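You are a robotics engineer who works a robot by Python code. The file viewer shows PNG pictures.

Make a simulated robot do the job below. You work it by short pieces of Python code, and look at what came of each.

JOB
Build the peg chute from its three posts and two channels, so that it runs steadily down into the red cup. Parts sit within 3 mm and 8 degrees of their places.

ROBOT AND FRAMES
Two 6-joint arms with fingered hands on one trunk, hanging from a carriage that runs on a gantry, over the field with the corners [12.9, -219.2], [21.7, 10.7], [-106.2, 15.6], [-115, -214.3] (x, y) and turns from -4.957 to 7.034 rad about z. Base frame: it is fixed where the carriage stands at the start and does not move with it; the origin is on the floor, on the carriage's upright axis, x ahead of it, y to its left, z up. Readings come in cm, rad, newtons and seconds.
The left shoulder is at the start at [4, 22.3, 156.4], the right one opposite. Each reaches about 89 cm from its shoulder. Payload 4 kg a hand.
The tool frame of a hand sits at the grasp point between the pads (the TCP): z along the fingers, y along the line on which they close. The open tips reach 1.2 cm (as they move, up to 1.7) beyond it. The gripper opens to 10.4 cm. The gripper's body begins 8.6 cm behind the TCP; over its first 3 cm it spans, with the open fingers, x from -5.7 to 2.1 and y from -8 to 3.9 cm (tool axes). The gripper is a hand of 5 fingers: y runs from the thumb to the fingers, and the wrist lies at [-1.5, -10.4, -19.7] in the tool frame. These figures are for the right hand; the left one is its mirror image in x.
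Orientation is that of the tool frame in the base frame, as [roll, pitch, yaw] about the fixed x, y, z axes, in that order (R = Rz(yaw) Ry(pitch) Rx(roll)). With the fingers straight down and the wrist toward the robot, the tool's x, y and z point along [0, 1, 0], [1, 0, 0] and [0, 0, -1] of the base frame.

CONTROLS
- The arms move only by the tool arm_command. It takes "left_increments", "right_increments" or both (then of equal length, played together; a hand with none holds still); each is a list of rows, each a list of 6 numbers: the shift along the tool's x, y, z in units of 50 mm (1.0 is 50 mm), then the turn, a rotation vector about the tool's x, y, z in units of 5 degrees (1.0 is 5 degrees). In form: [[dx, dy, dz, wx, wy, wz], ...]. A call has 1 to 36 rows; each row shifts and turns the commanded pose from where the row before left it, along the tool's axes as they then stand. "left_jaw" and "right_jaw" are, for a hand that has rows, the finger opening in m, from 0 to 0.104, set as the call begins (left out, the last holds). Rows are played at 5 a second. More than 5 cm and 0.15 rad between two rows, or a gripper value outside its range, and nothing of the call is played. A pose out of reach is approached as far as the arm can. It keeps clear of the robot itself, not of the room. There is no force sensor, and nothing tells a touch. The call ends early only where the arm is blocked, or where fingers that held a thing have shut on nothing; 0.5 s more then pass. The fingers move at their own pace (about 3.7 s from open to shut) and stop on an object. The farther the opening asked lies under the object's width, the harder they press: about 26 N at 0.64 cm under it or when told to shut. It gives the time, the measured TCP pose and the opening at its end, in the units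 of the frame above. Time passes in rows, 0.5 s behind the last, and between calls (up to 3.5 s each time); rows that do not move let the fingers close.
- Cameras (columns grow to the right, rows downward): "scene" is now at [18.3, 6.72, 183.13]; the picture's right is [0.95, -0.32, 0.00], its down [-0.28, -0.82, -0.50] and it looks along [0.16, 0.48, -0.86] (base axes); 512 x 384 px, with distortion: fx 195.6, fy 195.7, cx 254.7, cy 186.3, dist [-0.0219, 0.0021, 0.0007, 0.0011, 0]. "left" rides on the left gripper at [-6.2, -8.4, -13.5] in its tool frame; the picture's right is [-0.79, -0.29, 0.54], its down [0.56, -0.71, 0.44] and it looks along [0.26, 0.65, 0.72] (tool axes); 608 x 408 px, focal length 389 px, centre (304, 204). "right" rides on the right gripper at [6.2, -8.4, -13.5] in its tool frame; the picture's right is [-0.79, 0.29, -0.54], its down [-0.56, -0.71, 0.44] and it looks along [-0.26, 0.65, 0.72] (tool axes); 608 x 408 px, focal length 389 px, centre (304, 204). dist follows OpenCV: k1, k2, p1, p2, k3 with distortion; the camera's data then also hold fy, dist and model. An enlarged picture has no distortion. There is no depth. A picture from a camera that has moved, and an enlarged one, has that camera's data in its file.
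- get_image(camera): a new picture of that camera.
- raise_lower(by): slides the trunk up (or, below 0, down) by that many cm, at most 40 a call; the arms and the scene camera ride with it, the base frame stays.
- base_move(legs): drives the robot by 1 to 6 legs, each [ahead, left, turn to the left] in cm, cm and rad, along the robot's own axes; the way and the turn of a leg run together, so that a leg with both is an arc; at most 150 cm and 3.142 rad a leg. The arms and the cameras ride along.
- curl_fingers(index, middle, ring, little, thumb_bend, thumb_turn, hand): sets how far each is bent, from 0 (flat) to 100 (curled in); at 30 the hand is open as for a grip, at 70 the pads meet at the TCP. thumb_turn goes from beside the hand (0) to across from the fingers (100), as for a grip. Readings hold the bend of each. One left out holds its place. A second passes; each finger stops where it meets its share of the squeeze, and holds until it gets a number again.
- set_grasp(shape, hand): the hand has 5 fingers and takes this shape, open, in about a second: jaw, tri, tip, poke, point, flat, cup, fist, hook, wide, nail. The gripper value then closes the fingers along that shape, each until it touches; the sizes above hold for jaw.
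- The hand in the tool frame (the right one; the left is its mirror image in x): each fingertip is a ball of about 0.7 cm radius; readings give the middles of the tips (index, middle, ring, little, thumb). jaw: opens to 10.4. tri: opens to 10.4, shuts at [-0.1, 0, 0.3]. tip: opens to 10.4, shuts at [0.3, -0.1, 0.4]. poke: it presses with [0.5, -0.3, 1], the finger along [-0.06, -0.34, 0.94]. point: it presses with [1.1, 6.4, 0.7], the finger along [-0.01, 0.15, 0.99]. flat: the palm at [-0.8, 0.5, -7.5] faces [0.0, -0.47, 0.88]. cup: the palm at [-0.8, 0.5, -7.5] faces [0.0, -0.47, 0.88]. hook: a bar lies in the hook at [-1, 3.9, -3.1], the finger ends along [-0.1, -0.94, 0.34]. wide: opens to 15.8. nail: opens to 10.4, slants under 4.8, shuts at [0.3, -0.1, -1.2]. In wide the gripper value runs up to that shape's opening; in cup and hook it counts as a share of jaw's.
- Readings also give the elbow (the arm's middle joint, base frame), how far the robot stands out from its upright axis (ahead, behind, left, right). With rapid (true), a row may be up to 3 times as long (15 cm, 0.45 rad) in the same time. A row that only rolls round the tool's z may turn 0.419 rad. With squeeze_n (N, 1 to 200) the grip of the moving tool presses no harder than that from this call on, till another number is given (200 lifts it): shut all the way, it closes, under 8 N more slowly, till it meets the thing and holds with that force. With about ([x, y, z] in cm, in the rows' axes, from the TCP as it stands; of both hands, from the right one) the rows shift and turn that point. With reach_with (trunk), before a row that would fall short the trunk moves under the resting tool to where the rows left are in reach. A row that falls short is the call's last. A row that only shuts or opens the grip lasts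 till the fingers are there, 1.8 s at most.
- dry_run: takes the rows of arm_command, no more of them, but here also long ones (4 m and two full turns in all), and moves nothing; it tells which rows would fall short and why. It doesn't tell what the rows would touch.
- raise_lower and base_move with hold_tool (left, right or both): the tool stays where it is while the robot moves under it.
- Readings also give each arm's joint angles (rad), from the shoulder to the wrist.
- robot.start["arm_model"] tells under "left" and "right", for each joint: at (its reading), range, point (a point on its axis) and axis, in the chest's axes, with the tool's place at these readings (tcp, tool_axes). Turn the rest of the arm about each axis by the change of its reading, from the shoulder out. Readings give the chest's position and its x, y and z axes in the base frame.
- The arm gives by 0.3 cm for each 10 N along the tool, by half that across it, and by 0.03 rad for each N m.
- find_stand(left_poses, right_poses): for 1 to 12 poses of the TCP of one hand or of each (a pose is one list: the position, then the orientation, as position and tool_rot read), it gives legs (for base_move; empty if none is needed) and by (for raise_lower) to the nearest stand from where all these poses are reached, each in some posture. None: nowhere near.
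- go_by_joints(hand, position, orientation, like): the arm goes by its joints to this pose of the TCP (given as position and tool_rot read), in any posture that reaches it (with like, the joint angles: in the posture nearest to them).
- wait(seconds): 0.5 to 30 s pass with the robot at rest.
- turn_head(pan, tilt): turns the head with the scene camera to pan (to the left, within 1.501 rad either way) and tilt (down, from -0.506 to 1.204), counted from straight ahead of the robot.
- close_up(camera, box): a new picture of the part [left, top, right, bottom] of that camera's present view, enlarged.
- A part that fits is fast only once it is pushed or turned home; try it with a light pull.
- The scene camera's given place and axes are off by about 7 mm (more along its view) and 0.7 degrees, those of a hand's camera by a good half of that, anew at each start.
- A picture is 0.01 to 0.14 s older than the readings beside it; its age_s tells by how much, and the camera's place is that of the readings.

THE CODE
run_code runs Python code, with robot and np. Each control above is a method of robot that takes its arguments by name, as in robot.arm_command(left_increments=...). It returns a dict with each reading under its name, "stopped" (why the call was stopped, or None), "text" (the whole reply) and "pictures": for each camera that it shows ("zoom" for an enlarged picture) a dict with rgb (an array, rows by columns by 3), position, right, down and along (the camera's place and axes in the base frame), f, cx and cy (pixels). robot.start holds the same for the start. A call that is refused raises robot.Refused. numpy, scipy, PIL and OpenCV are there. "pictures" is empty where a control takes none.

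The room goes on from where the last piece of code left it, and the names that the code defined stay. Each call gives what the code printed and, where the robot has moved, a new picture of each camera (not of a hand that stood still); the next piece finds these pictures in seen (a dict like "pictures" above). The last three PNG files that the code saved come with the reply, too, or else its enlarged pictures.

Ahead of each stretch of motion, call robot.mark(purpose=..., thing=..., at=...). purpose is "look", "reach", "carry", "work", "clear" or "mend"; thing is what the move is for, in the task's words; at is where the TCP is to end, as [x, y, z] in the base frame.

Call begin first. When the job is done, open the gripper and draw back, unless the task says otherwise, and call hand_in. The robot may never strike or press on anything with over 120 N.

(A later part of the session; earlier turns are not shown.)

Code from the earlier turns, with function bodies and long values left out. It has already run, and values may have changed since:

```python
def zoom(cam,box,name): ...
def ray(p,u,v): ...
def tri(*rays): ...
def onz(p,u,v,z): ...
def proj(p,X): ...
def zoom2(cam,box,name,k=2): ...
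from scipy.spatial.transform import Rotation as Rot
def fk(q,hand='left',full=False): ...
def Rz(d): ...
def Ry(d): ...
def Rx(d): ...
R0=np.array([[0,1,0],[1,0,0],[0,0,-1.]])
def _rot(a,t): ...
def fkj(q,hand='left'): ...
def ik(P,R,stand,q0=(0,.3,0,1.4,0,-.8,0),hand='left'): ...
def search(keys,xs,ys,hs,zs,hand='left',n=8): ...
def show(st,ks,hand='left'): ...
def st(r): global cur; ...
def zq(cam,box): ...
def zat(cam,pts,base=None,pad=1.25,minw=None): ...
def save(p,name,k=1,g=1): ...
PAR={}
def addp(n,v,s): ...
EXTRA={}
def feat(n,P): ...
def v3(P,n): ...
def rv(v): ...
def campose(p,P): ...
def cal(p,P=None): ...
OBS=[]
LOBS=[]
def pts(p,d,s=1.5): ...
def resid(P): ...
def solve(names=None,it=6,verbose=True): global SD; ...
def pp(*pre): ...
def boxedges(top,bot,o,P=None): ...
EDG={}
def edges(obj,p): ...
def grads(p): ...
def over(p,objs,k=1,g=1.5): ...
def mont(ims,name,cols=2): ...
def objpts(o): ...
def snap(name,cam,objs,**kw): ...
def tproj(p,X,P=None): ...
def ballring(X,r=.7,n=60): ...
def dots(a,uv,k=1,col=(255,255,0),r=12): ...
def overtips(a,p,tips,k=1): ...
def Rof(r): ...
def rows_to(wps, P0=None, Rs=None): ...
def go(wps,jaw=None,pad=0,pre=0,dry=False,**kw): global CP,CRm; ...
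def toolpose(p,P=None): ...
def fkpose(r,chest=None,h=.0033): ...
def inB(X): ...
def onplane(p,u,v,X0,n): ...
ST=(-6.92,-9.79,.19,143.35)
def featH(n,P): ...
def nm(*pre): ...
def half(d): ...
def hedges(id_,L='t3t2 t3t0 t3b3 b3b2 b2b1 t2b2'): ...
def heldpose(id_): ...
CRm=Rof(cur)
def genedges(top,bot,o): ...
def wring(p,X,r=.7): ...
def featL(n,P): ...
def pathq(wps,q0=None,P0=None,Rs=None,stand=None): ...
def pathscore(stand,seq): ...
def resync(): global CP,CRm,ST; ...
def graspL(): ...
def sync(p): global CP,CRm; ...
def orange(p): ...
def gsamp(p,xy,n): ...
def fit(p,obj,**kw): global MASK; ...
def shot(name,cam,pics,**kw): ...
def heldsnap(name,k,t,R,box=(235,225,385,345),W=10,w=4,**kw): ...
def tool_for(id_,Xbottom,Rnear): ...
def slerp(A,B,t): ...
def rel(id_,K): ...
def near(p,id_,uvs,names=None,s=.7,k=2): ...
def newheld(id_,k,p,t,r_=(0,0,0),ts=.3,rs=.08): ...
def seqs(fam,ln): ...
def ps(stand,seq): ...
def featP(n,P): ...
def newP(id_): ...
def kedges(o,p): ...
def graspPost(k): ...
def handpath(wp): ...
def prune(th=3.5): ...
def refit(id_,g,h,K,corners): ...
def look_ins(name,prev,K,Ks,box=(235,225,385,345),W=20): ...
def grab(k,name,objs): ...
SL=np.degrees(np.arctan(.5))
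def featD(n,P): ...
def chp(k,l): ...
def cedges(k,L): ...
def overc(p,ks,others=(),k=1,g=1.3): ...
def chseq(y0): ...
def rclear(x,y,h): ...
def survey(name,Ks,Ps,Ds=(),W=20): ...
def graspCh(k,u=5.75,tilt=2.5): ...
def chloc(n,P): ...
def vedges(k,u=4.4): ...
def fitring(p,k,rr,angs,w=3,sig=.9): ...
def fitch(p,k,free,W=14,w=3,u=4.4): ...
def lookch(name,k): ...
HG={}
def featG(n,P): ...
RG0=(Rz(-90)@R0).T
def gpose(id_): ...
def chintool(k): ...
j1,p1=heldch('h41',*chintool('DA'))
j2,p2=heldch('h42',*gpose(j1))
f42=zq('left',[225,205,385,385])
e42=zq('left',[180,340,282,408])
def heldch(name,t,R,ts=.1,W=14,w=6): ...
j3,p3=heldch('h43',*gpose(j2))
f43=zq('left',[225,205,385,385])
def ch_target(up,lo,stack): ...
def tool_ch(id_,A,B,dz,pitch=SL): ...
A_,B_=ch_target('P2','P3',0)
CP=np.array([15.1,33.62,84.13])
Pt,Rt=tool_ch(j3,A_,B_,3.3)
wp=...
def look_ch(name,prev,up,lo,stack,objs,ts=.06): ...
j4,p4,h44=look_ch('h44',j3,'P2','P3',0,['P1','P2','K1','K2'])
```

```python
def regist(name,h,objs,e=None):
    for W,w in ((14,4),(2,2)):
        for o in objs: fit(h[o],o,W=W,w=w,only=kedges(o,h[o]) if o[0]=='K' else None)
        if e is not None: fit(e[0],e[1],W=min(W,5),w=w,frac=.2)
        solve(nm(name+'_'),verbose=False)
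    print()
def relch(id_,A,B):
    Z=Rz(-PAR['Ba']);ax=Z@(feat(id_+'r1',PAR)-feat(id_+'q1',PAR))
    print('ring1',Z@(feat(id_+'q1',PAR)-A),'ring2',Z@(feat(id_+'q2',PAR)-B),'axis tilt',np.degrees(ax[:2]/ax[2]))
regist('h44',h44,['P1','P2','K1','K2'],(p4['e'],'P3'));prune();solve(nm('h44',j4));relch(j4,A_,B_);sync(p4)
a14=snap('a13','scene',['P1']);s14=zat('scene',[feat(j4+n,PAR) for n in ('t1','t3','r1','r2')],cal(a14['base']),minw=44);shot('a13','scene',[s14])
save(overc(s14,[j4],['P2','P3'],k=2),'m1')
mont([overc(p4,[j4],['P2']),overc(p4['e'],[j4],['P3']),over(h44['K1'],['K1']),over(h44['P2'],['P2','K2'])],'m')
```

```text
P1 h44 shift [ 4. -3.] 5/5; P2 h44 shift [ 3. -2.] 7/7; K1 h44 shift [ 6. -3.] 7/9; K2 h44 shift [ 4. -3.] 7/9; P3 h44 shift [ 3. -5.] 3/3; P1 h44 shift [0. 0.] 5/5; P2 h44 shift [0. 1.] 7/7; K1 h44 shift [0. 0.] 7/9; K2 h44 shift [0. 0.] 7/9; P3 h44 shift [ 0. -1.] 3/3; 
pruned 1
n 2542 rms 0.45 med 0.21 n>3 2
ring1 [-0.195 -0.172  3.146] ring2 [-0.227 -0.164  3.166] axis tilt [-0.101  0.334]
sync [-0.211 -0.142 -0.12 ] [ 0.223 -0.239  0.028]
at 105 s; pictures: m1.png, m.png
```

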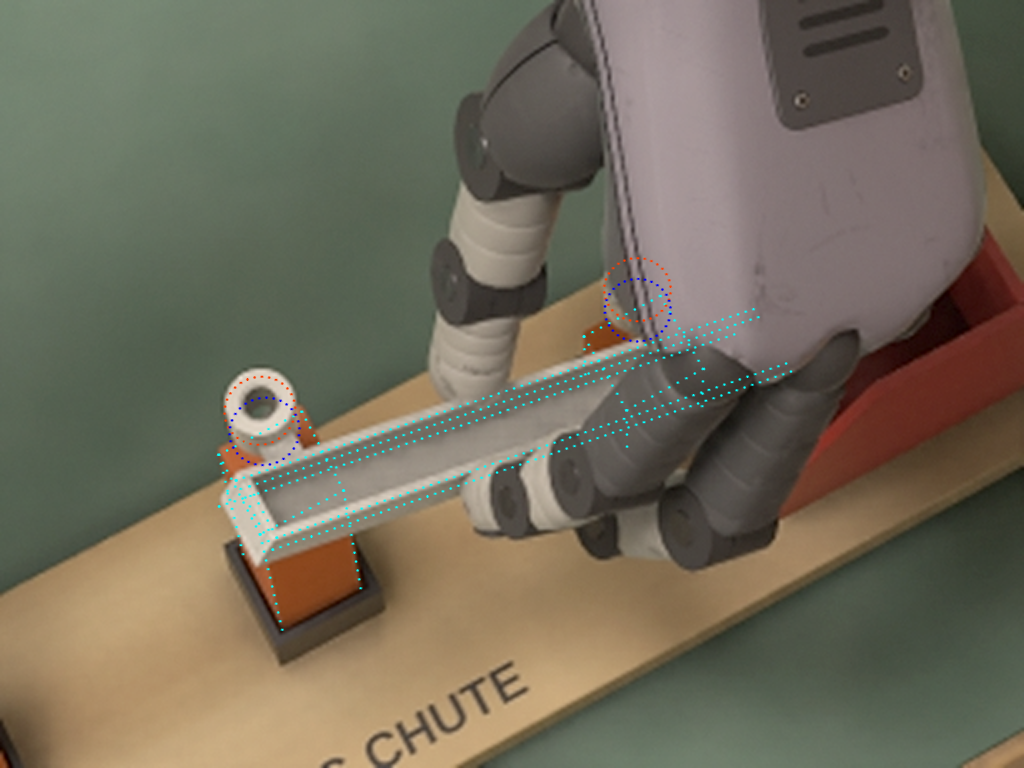

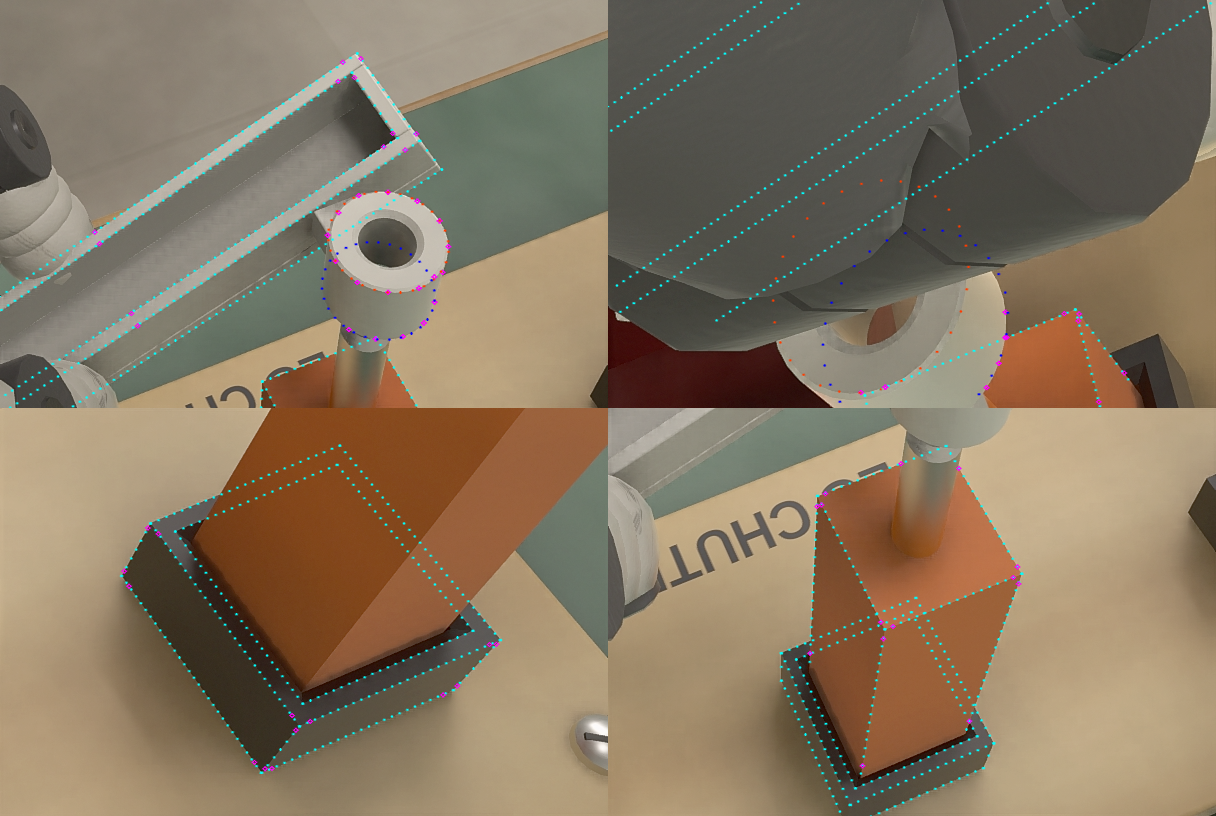

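```python
r=go([(CP+[.17,.11,-.1],None,.3),(CP+[.17,.11,-.35],None,.2)],pad=1)
def step_look(name,prev,objs,eo):
    id_,p,h=look_ch(name,prev,None,None,0,objs);regist(name,h,objs,(p['e'],eo) if eo else None);prune();solve(nm(name+'_',id_));relch(id_,A_,B_);sync(p)
    b=snap('a13','scene',[]);s_=zat('scene',[feat(id_+n,PAR) for n in ('t1','t3','r1','r2')],cal(b['base']),minw=44);shot('a13','scene',[s_]);h['s']=s_
    mont([overc(p,[id_],[objs[0]]),overc(p['e'],[id_],[eo] if eo else []),overc(s_,[id_],['P1','P2','P3']),over(h[objs[0]],[objs[0]])],'m')
    return id_,p,h
j5,p5,h45=step_look('h45',j4,['P2','P1','K1','K2'],'P3')
```

```text
stopped None | pos [27.32, 20.0, 92.36] rot [-3.139, 0.474, -0.069] w 0.81 
 q [-0.073, 0.522, 0.0, 1.506, 1.232, -1.778, -1.276] bend [66.0, 68.0, 100.0, 100.0, 66.0, 100.0] 
 tips [[-0.61, 1.04, 0.47], [1.02, 1.04, 0.27], [2.65, -0.54, -6.66], [4.29, -0.68, -7.08], [0.01, -1.43, 0.29]] 
 base [-5.19, -8.99, -0.212] [-5.02, -8.95, 149.91]
 rows 4 cmd [27.283 19.95  92.54 ] err [ 0.037  0.05  -0.18 ] deg [ 0.157 -0.018  0.046]
G05 h45 shift [0. 0.] 6/6; G05 h45 shift [0. 0.] 6/6; r1 12; r1 12; q1 6; n 2590 rms 0.46 med 0.21 n>3 2
r2 3; q2 3; 
 G05 t [ 0.076 -0.164  0.485] dt [ 0.001  0.    -0.002] r [-0.969 -0.701  1.544] dr [ 0.159  0.006 -0.006] sd [0.189 0.107 0.051]
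P2 h45 shift [6. 1.] 7/7; P1 h45 shift [ 5. -1.] 5/5; K1 h45 shift [11.  2.] 8/9; K2 h45 shift [7. 2.] 7/9; P3 h45 shift [ 5. -2.] 3/4; P2 h45 shift [0. 1.] 7/7; P1 h45 shift [0. 0.] 5/5; K1 h45 shift [0. 0.] 7/9; K2 h45 shift [0. 0.] 7/9; P3 h45 shift [ 0. -1.] 3/4; 
pruned 0
n 2660 rms 0.47 med 0.21 n>3 2
ring1 [ 0.023 -0.063  2.737] ring2 [-0.01  -0.051  2.756] axis tilt [-0.092  0.12 ]
sync [ 0.047 -0.01  -0.068] [0.074 0.003 0.008]
at 106 s; pictures: scene, left, m.png
```

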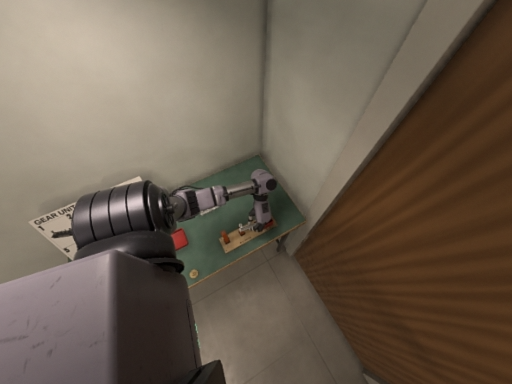

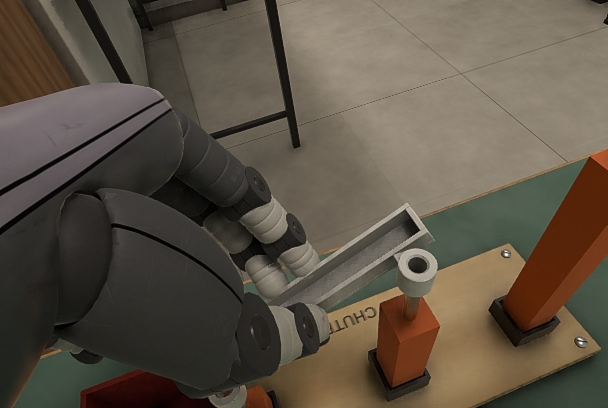

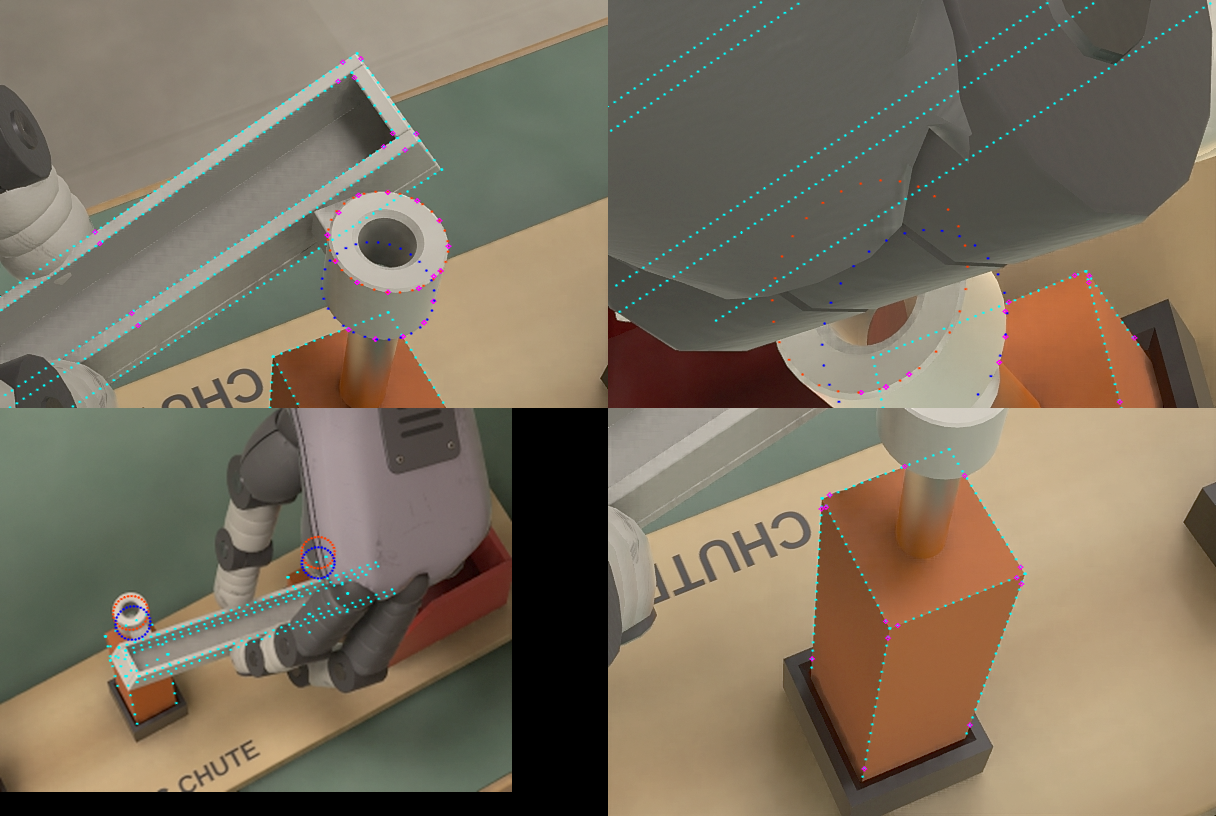

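```python
robot.mark(purpose='work',thing='lower channel',at=list(CP-[0,0,2.75]))
r=go([(CP+[-.01,.02,-1.05],None,.21)],pad=1)
j6,p6,h46=step_look('h46',j5,['P2','P1','K1','K2'],'P3')
```

```text
stopped None | pos [27.27, 19.87, 91.3] rot [-3.139, 0.474, -0.069] w 0.8 
 q [-0.058, 0.499, 0.0, 1.461, 1.203, -1.773, -1.307] bend [66.0, 68.0, 100.0, 100.0, 66.0, 100.0] 
 tips [[-0.61, 1.04, 0.47], [1.02, 1.04, 0.27], [2.65, -0.54, -6.66], [4.29, -0.68, -7.08], [0.01, -1.43, 0.29]] 
 base [-5.19, -8.99, -0.212] [-5.02, -8.95, 149.91]
 rows 7 cmd [27.32  19.96  91.422] err [-0.05  -0.09  -0.122] deg [ 0.083 -0.021  0.038]
G06 h46 shift [-5. -2.] 6/6; G06 h46 shift [-2.  2.] 6/6; r1 12; r1 12; q1 5; n 2706 rms 0.47 med 0.21 n>3 2
r2 1; q2 4; 
 G06 t [ 0.094 -0.152  0.509] dt [0.018 0.012 0.024] r [-0.548  0.856  1.609] dr [0.421 1.557 0.065] sd [0.19  0.105 0.057]
P2 h46 shift [-5. -4.] 7/7; P1 h46 shift [ 1. -1.] 3/3; K1 h46 shift [0. 0.] 7/9; K2 h46 shift [ 2. -1.] 7/9; P3 h46 shift [ 5. -3.] 3/4; P2 h46 shift [-2.  1.] 5/7; P1 h46 shift [ 2. -2.] 3/3; K1 h46 shift [0. 0.] 8/9; K2 h46 shift [0. 0.] 7/9; P3 h46 shift [1. 1.] 3/4; 
pruned 5
n 2758 rms 0.47 med 0.21 n>3 2
ring1 [ 0.065 -0.156  1.785] ring2 [-0.079 -0.132  1.588] axis tilt [ 1.464 -0.303]
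sync [-0.002 -0.098  0.004] [-0.011  0.006 -0.001]
at 107 s; pictures: scene, left, m.png
```

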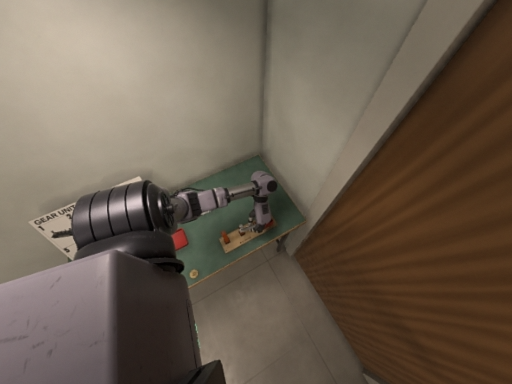

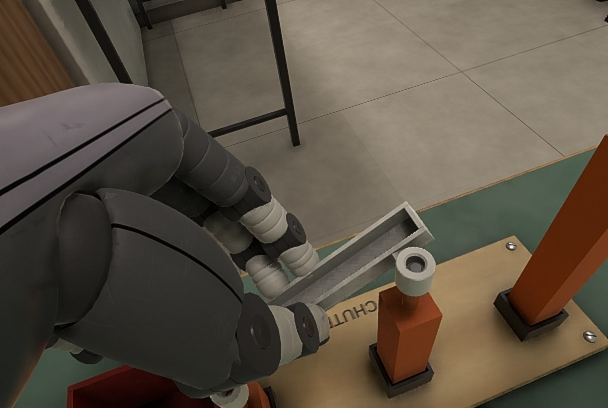

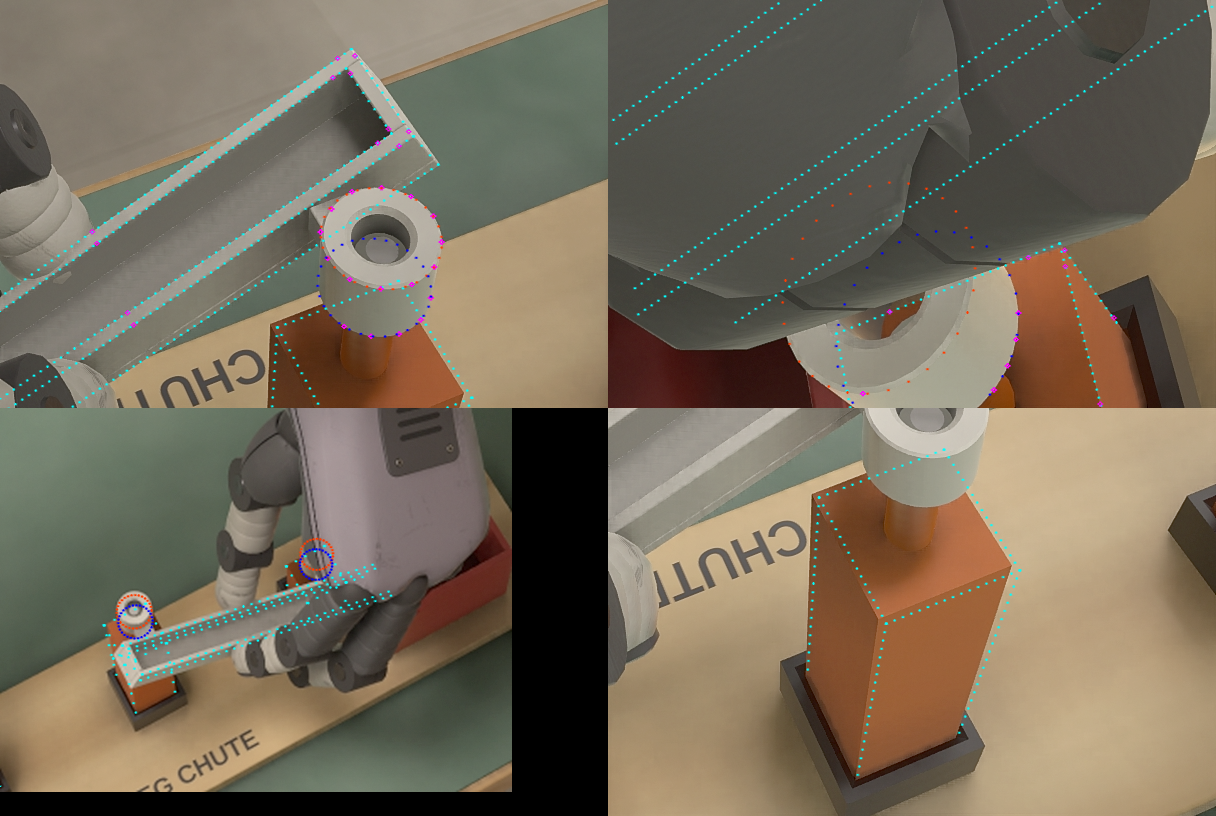

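```python
r=go([(CP+[.01,.12,0],None,.2),(CP+[.01,.15,-.7],None,.18)],pad=1)
j7,p7,h47=step_look('h47',j6,['K2','P1','K1'],'P3')
```

```text
stopped None | pos [27.06, 20.16, 90.67] rot [-3.141, 0.474, -0.07] w 0.8 
 q [-0.049, 0.492, 0.0, 1.426, 1.19, -1.766, -1.333] bend [66.0, 68.0, 100.0, 100.0, 66.0, 100.0] 
 tips [[-0.61, 1.04, 0.47], [1.02, 1.04, 0.27], [2.65, -0.54, -6.66], [4.29, -0.68, -7.08], [0.01, -1.43, 0.29]] 
 base [-5.19, -8.99, -0.212] [-5.01, -8.95, 149.91]
 rows 6 cmd [27.328 20.013 90.726] err [-0.268  0.147 -0.056] deg [-0.008 -0.02   0.034]
G07 h47 shift [0. 1.] 6/6; G07 h47 shift [-2.  2.] 6/6; r1 12; r1 12; q1 5; n 2804 rms 0.48 med 0.21 n>3 2
r2 1; q2 4; 
 G07 t [ 0.095 -0.148  0.511] dt [0.    0.004 0.002] r [-0.571  0.626  1.586] dr [-0.024 -0.23  -0.023] sd [0.192 0.105 0.057]
K2 h47 shift [0. 5.] 7/9; P1 h47 shift [2. 1.] 3/3; K1 h47 shift [8. 2.] 7/9; P3 h47 shift [5. 4.] 1/4; K2 h47 shift [0. 0.] 7/9; P1 h47 shift [-2.  2.] 3/3; K1 h47 shift [0. 0.] 8/9; P3 h47 shift [1. 2.] 1/4; 
pruned 0
n 2852 rms 0.48 med 0.21 n>3 2
ring1 [-0.029  0.079  1.034] ring2 [-0.157  0.099  0.866] axis tilt [ 1.249 -0.272]
sync [-0.089  0.09  -0.033] [ 0.006  0.015 -0.008]
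at 109 s; pictures: scene, left, m.png
```

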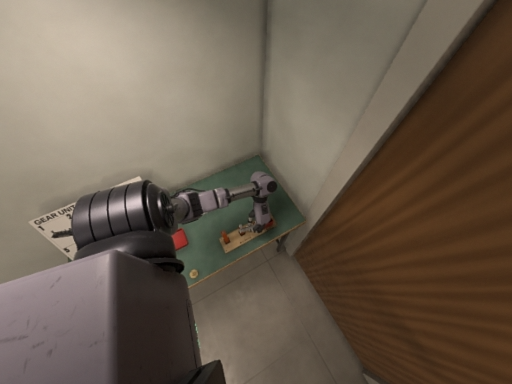

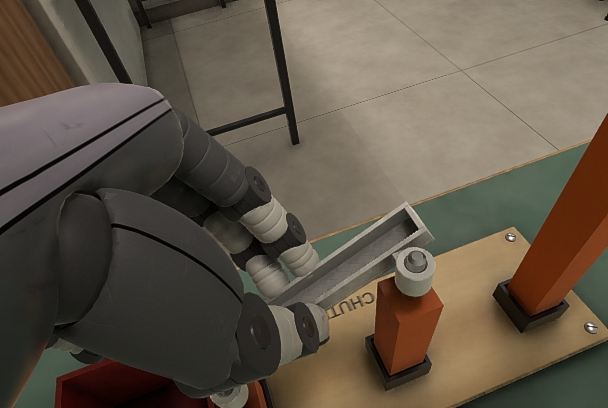

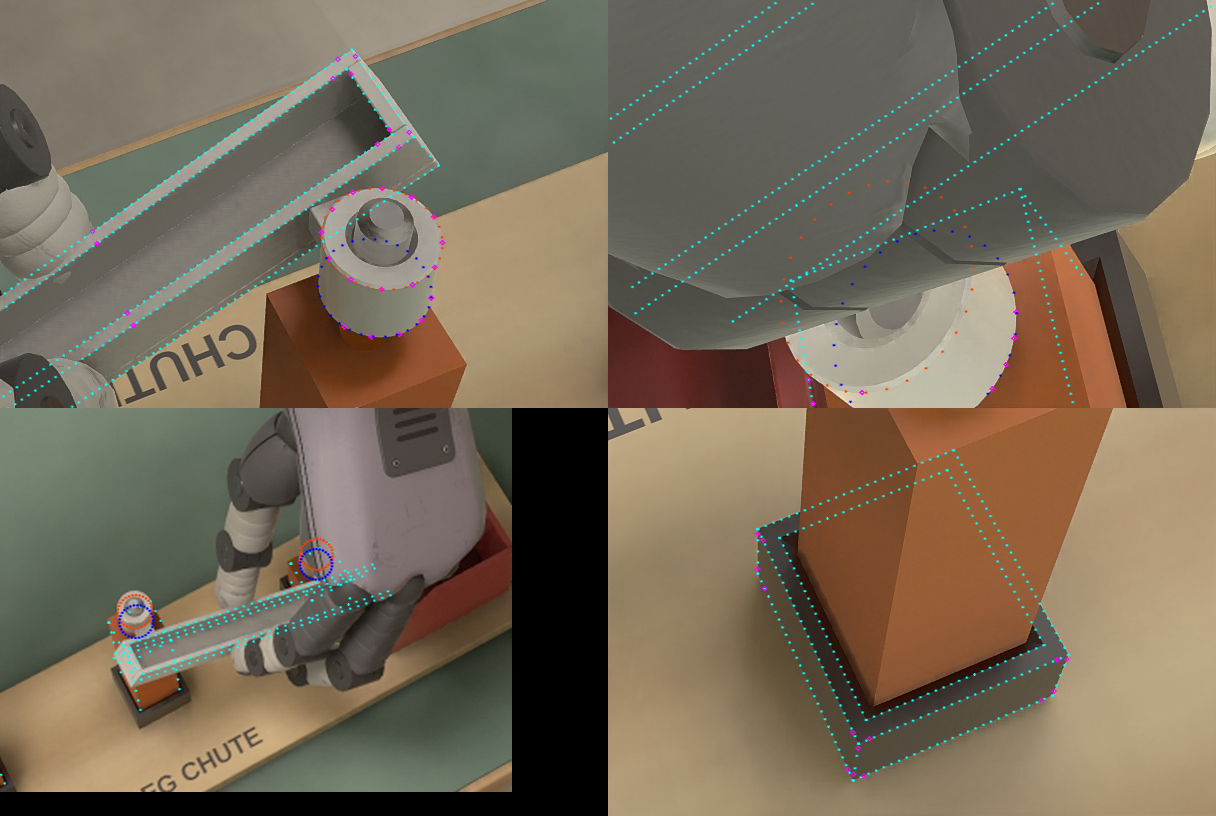

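```python
R1=Ry(-1.2)@CRm
r=go([(CP+[.04,-.03,-.2],R1,.2,.7),(CP+[.05,-.03,-1.05],None,.2)],pad=1)
j8,p8,h48=step_look('h48',j7,['K2','P1','K1'],None)
```

```text
stopped None | pos [27.2, 20.14, 89.72] rot [3.138, 0.452, -0.074] w 0.88 
 q [-0.047, 0.482, 0.0, 1.405, 1.175, -1.74, -1.37] bend [65.0, 68.0, 100.0, 100.0, 66.0, 100.0] 
 tips [[-0.56, 1.2, 0.41], [1.02, 1.04, 0.27], [2.65, -0.54, -6.66], [4.29, -0.68, -7.08], [-0.15, -1.33, 0.31]] 
 base [-5.2, -8.99, -0.212] [-5.03, -8.95, 149.92]
 rows 8 cmd [27.289 20.073 89.643] err [-0.089  0.067  0.077] deg [-0.318 -0.077 -0.083]
G08 h48 shift [  5. -10.] 6/6; G08 h48 shift [ 1. -1.] 6/6; r1 11; r1 9; q1 5; n 2892 rms 0.48 med 0.21 n>3 2
r2 3; q2 5; 
 G08 t [-0.019 -0.064  0.426] dt [-0.114  0.084 -0.085] r [ 1.887 -2.405  2.488] dr [ 2.458 -3.031  0.903] sd [0.176 0.115 0.057]
K2 h48 shift [6. 0.] 7/9; P1 h48 shift [2. 1.] 3/3; K1 h48 shift [6. 1.] 7/9; K2 h48 shift [0. 0.] 7/9; P1 h48 shift [ 2. -2.] 3/3; K1 h48 shift [0. 0.] 7/9; 
pruned 0
n 2942 rms 0.49 med 0.22 n>3 2
ring1 [-0.099 -0.092 -0.001] ring2 [0.073 0.027 0.46 ] axis tilt [-3.227 -2.503]
sync [ 0.037 -0.029  0.144] [-0.361 -0.17  -0.055]
at 110 s; pictures: scene, left, m.png
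```

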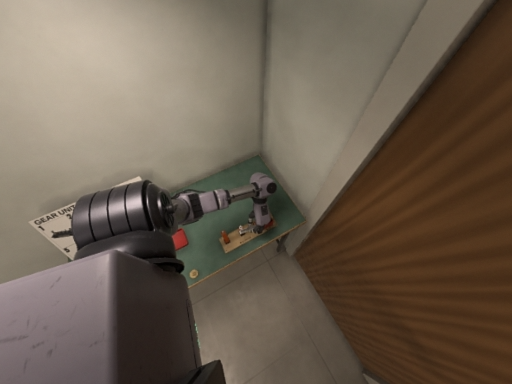

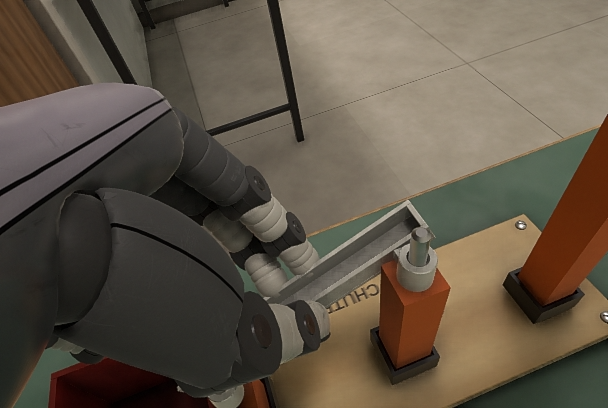

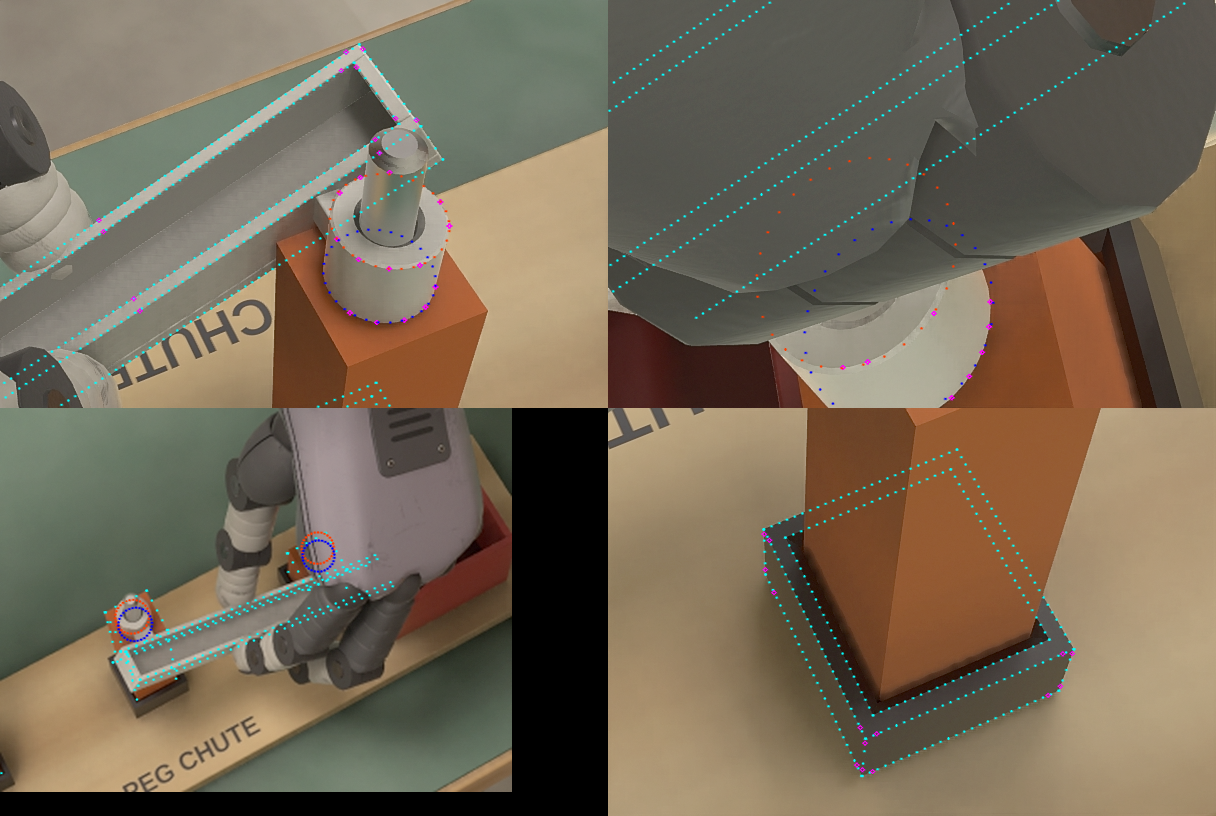

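```python
piv=feat(j8+'q1',PAR)
def about(Rw,dz=0,d=(0,0,0)): return piv+Rw@(CP-piv)+[0,0,dz]+np.array(d),Rw@CRm
Ra=Rx(-1.6)@Ry(.5);Rb=Rx(-1.6)@Ry(3.2)
Pa,RA=about(Ra,.2,(.03,.03,0));Pb,RB=about(Rb,.1,(.06,.04,0))
robot.mark(purpose='work',thing='lower channel',at=list(Pb))
r=go([(Pa,RA,.2,1),(Pb,RB,.1,.7)],pad=1)
j9,p9,h49=step_look('h49',j8,['K2','P1','K1'],None)
```

```text
stopped None | pos [27.25, 20.2, 89.59] rot [3.107, 0.505, -0.091] w 0.89 
 q [0.009, 0.468, 0.0, 1.307, 1.182, -1.789, -1.395] bend [65.0, 68.0, 100.0, 100.0, 66.0, 100.0] 
 tips [[-0.56, 1.2, 0.41], [1.02, 1.04, 0.27], [2.65, -0.54, -6.66], [4.29, -0.68, -7.08], [0.0, -1.3, 0.35]] 
 base [-5.19, -8.99, -0.212] [-5.02, -8.94, 149.92]
 rows 7 cmd [27.326 20.051 89.705] err [-0.076  0.149 -0.115] deg [ 0.317  0.047 -0.151]
G09 h49 shift [-4.  3.] 6/6; G09 h49 shift [0. 0.] 6/6; r1 10; r1 8; q1 5; n 2980 rms 0.49 med 0.22 n>3 2
r2 3; q2 4; 
 G09 t [ 0.04  -0.057  0.462] dt [0.059 0.006 0.036] r [ 2.008 -2.581  2.829] dr [ 0.122 -0.176  0.341] sd [0.182 0.118 0.057]
K2 h49 shift [7. 4.] 7/9; P1 h49 shift [1. 2.] 3/3; K1 h49 shift [7. 3.] 7/9; K2 h49 shift [0. 0.] 7/9; P1 h49 shift [-2.  2.] 3/3; K1 h49 shift [0. 0.] 7/9; 
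pruned 0
n 3028 rms 0.5 med 0.22 n>3 2
ring1 [ 0.113 -0.057 -0.054] ring2 [ 0.089 -0.004 -0.02 ] axis tilt [-0.209 -1.258]
sync [ 0.129  0.019 -0.099] [ 0.219  0.047 -0.11 ]
at 112 s; pictures: scene, left, m.png
```

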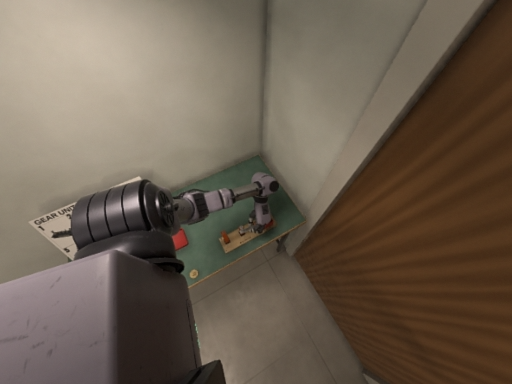

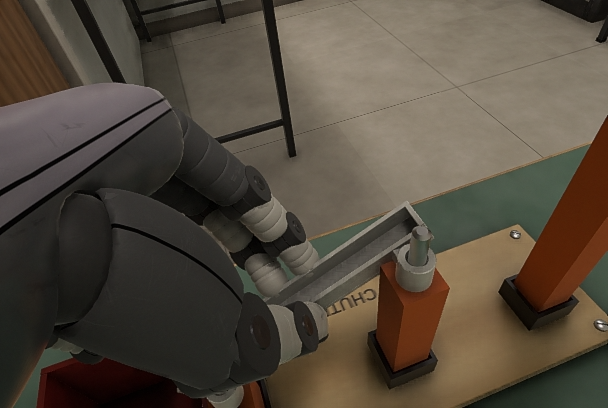

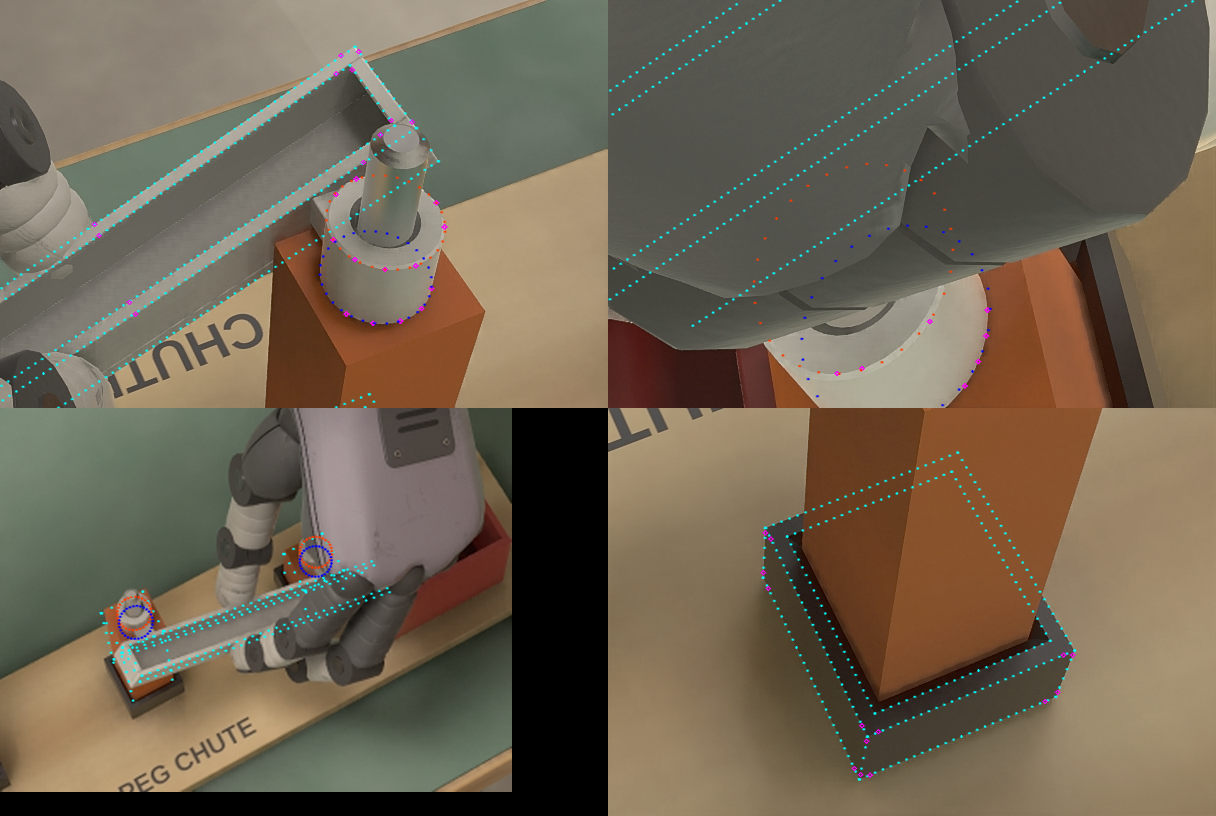

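```python
up=-CRm[:,2]
robot.mark(purpose='clear',thing='lower channel',at=[30,27,94.5])
r=go([(CP+up*.8,None,.8),(CP+up*4.5,None,1.5),((30,27,94.5),Rz(-2)@Ry(20)@Rz(-90)@R0,2)],jaw=3.2,pre=3)
# free seated channel: E<A|B>
def featE(n,P):
    k=n[:2];o=feat('K2m0' if k=='EA' else 'K1m0',P)+[0,0,P['cb']+(P['Mh'] if k=='EA' else P['Th'])]
    return o+Rz(P['Ba'])@(v3(P,k+'_t')+rv(v3(P,k+'_r'))@Ry(SL)@(chloc(n[2:],P)-chloc('q1',P)))
EXTRA['E']=featE;EDG['E']=EDG['D']
for k in ('EA','EB'):
    for i in range(3): addp(f'{k}_t{i}',0,.2);addp(f'{k}_r{i}',0,.05)
a15=snap('a15','scene',['P1','K1'],minw=50);fit(a15['P1'],'P1',W=6,w=2);solve(nm('a15'))
s15=zat('scene',[feat('EA'+n,PAR) for n in ('t1','t3','r1','r2')],cal(a15['base']),minw=44);shot('a15','scene',[s15])
save(s15,'m1',2,1.2);save(overc(s15,['EA'],['P2','P3'],k=2),'m2')
```

```text
stopped None | pos [29.82, 27.15, 94.28] rot [-3.14, 0.351, -0.036] w 3.11 
 q [-0.11, 0.731, 0.0, 1.471, 1.419, -1.641, -1.389] bend [57.0, 58.0, 95.0, 96.0, 57.0, 100.0] 
 tips [[-0.75, 2.23, 0.34], [1.01, 2.31, 0.43], [2.59, -0.76, -5.64], [4.21, -1.08, -6.19], [-0.01, -2.36, 0.26]] 
 base [-5.19, -8.99, -0.212] [-5.01, -8.96, 149.91]
 rows 11 cmd [30.  27.  94.5] err [-0.18  0.15 -0.22] deg [ 0.09   0.108 -0.094]
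P1 a15 shift [ 0. -1.] 6/6; n 3040 rms 0.5 med 0.22 n>3 2
at 116 s; pictures: scene, left, m1.png, m2.png
```

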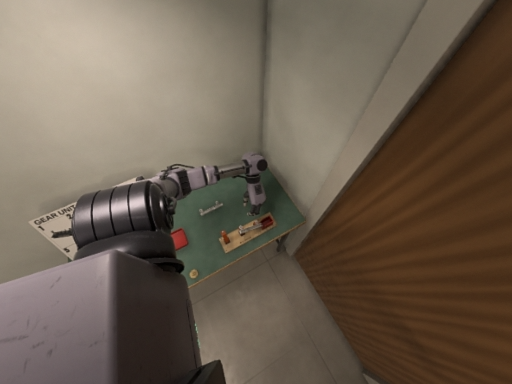

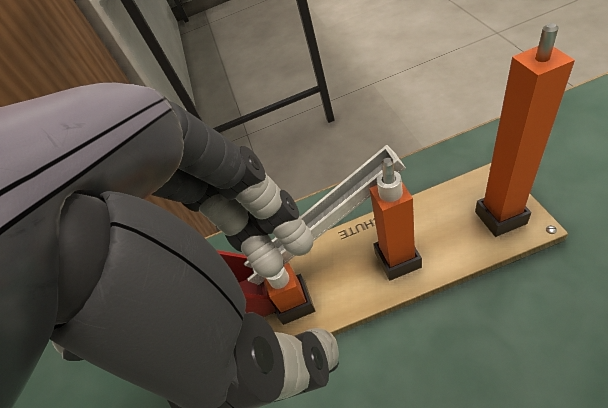

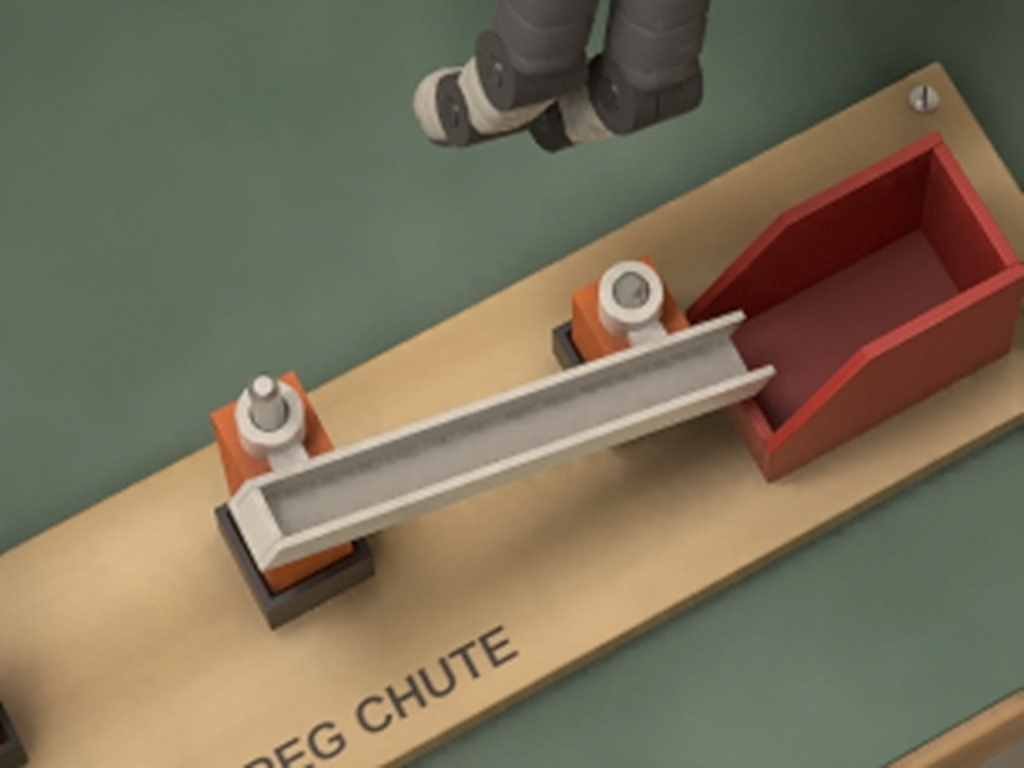

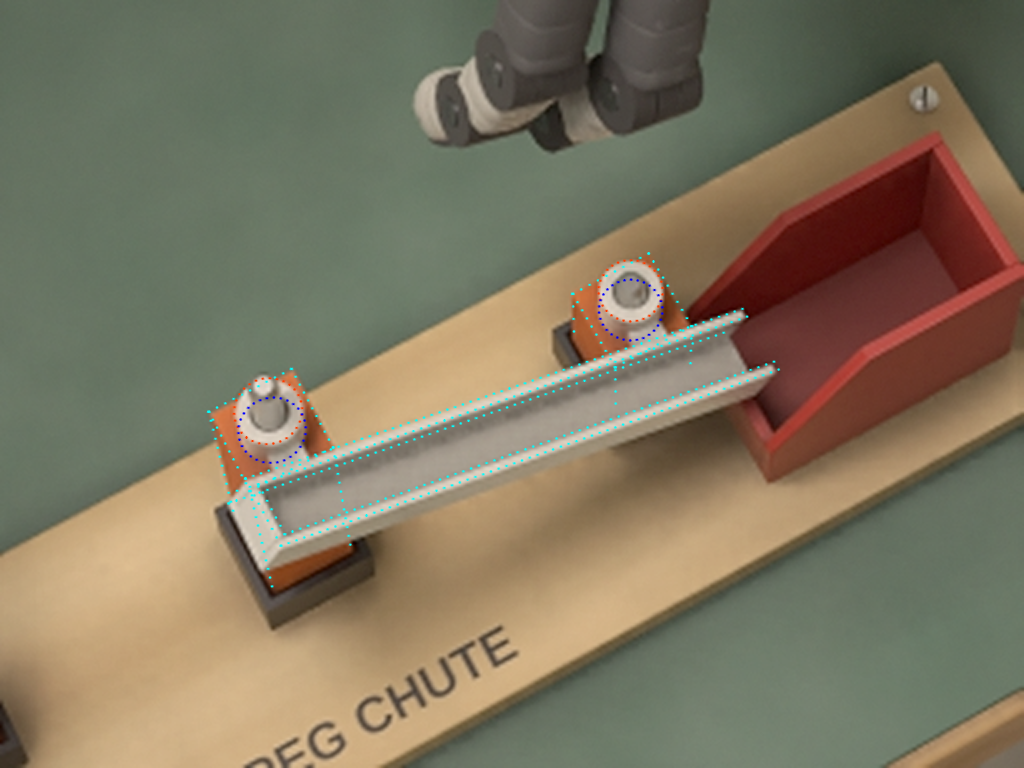

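```python
LOBS[:]=[l for l in LOBS if not l[1].startswith(('P2','P3'))];OBS[:]=[o for o in OBS if not o[1].startswith('P2')]
h50=survey('h50',['K1','K2'],['P1','P2','P3']);solve(nm('h50','P1','P2','P3'));prune();pp('P1','P2','P3');sync(h50['P1'])
z50=[zat('left',[feat(n,PAR),feat(n[:2]+'u',PAR)],cal(h50['base'])) for n in ('P1p','P2p','P3p')];shot('h50','left',z50)
mont([dots(overc(p_,['EA'],[n[:2]]),proj(cal(p_),feat(n,PAR)),1,(255,0,0),25) for p_,n in zip(z50,('P1p','P2p','P3p'))],'m1')
PgB,RgB=graspCh('DB',tilt=-1.6);print(PgB)
wp=[((21,37,90.5),RgB,2.2),(PgB+[1,-.7,4.8],RgB,2.2),(PgB+[0,0,2.8],RgB,1.2)]
print(pathscore(ST,[(CP,CRm)]+wp+[(PgB,None,3)]));go(wp+[(PgB,None,3)],dry=True)
robot.mark(purpose='reach',thing='upper channel',at=list(PgB))
r=go(wp,pad=1)
h51=snap('h51','left',['P1']);h51['z']=zq('left',[320,215,490,350]);shot('h51','left',[h51['z']])
fitch(h51['z'],'DB',nm('h51'));sync(h51['z']);save(overc(h51['z'],['DB']),'m')
```

```text
K1 h50 shift [ 9. 12.] 7/9; K2 h50 shift [ 7. 13.] 8/9; P1 h50 shift [3. 5.] 7/7; P2 h50 shift [3. 9.] 6/7; P3 h50 shift [ 9. 18.] 6/7; n 2894 rms 0.5 med 0.21 n>3 2
pruned 0
P3_t0=0.003±0.009  P3_r0=-0.008±0.007  P3_t1=0.013±0.022  P3_r1=0.000±0.003  P3_t2=0.046±0.047  P3_r2=-0.003±0.003  P1_t0=0.012±0.008  P1_r0=-0.000±0.001  P1_t1=-0.016±0.006  P1_r1=0.001±0.001  P1_t2=0.023±0.004  P1_r2=0.006±0.002  P2_t0=0.011±0.012  P2_r0=-0.001±0.005  P2_t1=-0.007±0.022  P2_r1=-0.001±0.002  P2_t2=0.033±0.055  P2_r2=-0.001±0.004
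sync [-0.076  0.147 -0.097] [ 0.093  0.046 -0.142]
[15.341 41.465 83.201]
(0.36, 5.3)
13 every row is in reach
left fingertips at the last pose, as now bent (base frame): [[14.4, 39.0, 82.7], [16.2, 39.0, 82.7], [17.9, 41.8, 88.8], [19.5, 42.0, 89.4], [15.3, 43.7, 83.0]]
stopped None | pos [15.22, 41.52, 85.89] rot [-3.115, 0.003, -0.032] w 3.11 
 q [-0.613, 0.93, 0.0, 1.246, 1.881, -1.058, -2.206] bend [57.0, 58.0, 95.0, 96.0, 57.0, 100.0] 
 tips [[-0.75, 2.23, 0.34], [1.01, 2.31, 0.43], [2.59, -0.76, -5.64], [4.21, -1.08, -6.19], [-0.01, -2.36, 0.26]] 
 base [-5.19, -8.99, -0.212] [-5.01, -8.95, 149.91]
 rows 13 cmd [15.341 41.465 86.001] err [-0.121  0.055 -0.111] deg [-0.07   0.174  0.323]
DB h51 shift [ 0. -1.] 6/6; DB h51 shift [0. 0.] 6/6; r1 12; r1 12; q1 5; n 2940 rms 0.5 med 0.21 n>3 2
sync [-0.1   -0.024  0.043] [-0.123  0.014  0.293]
at 119 s; pictures: scene, left, m1.png, m.png
```

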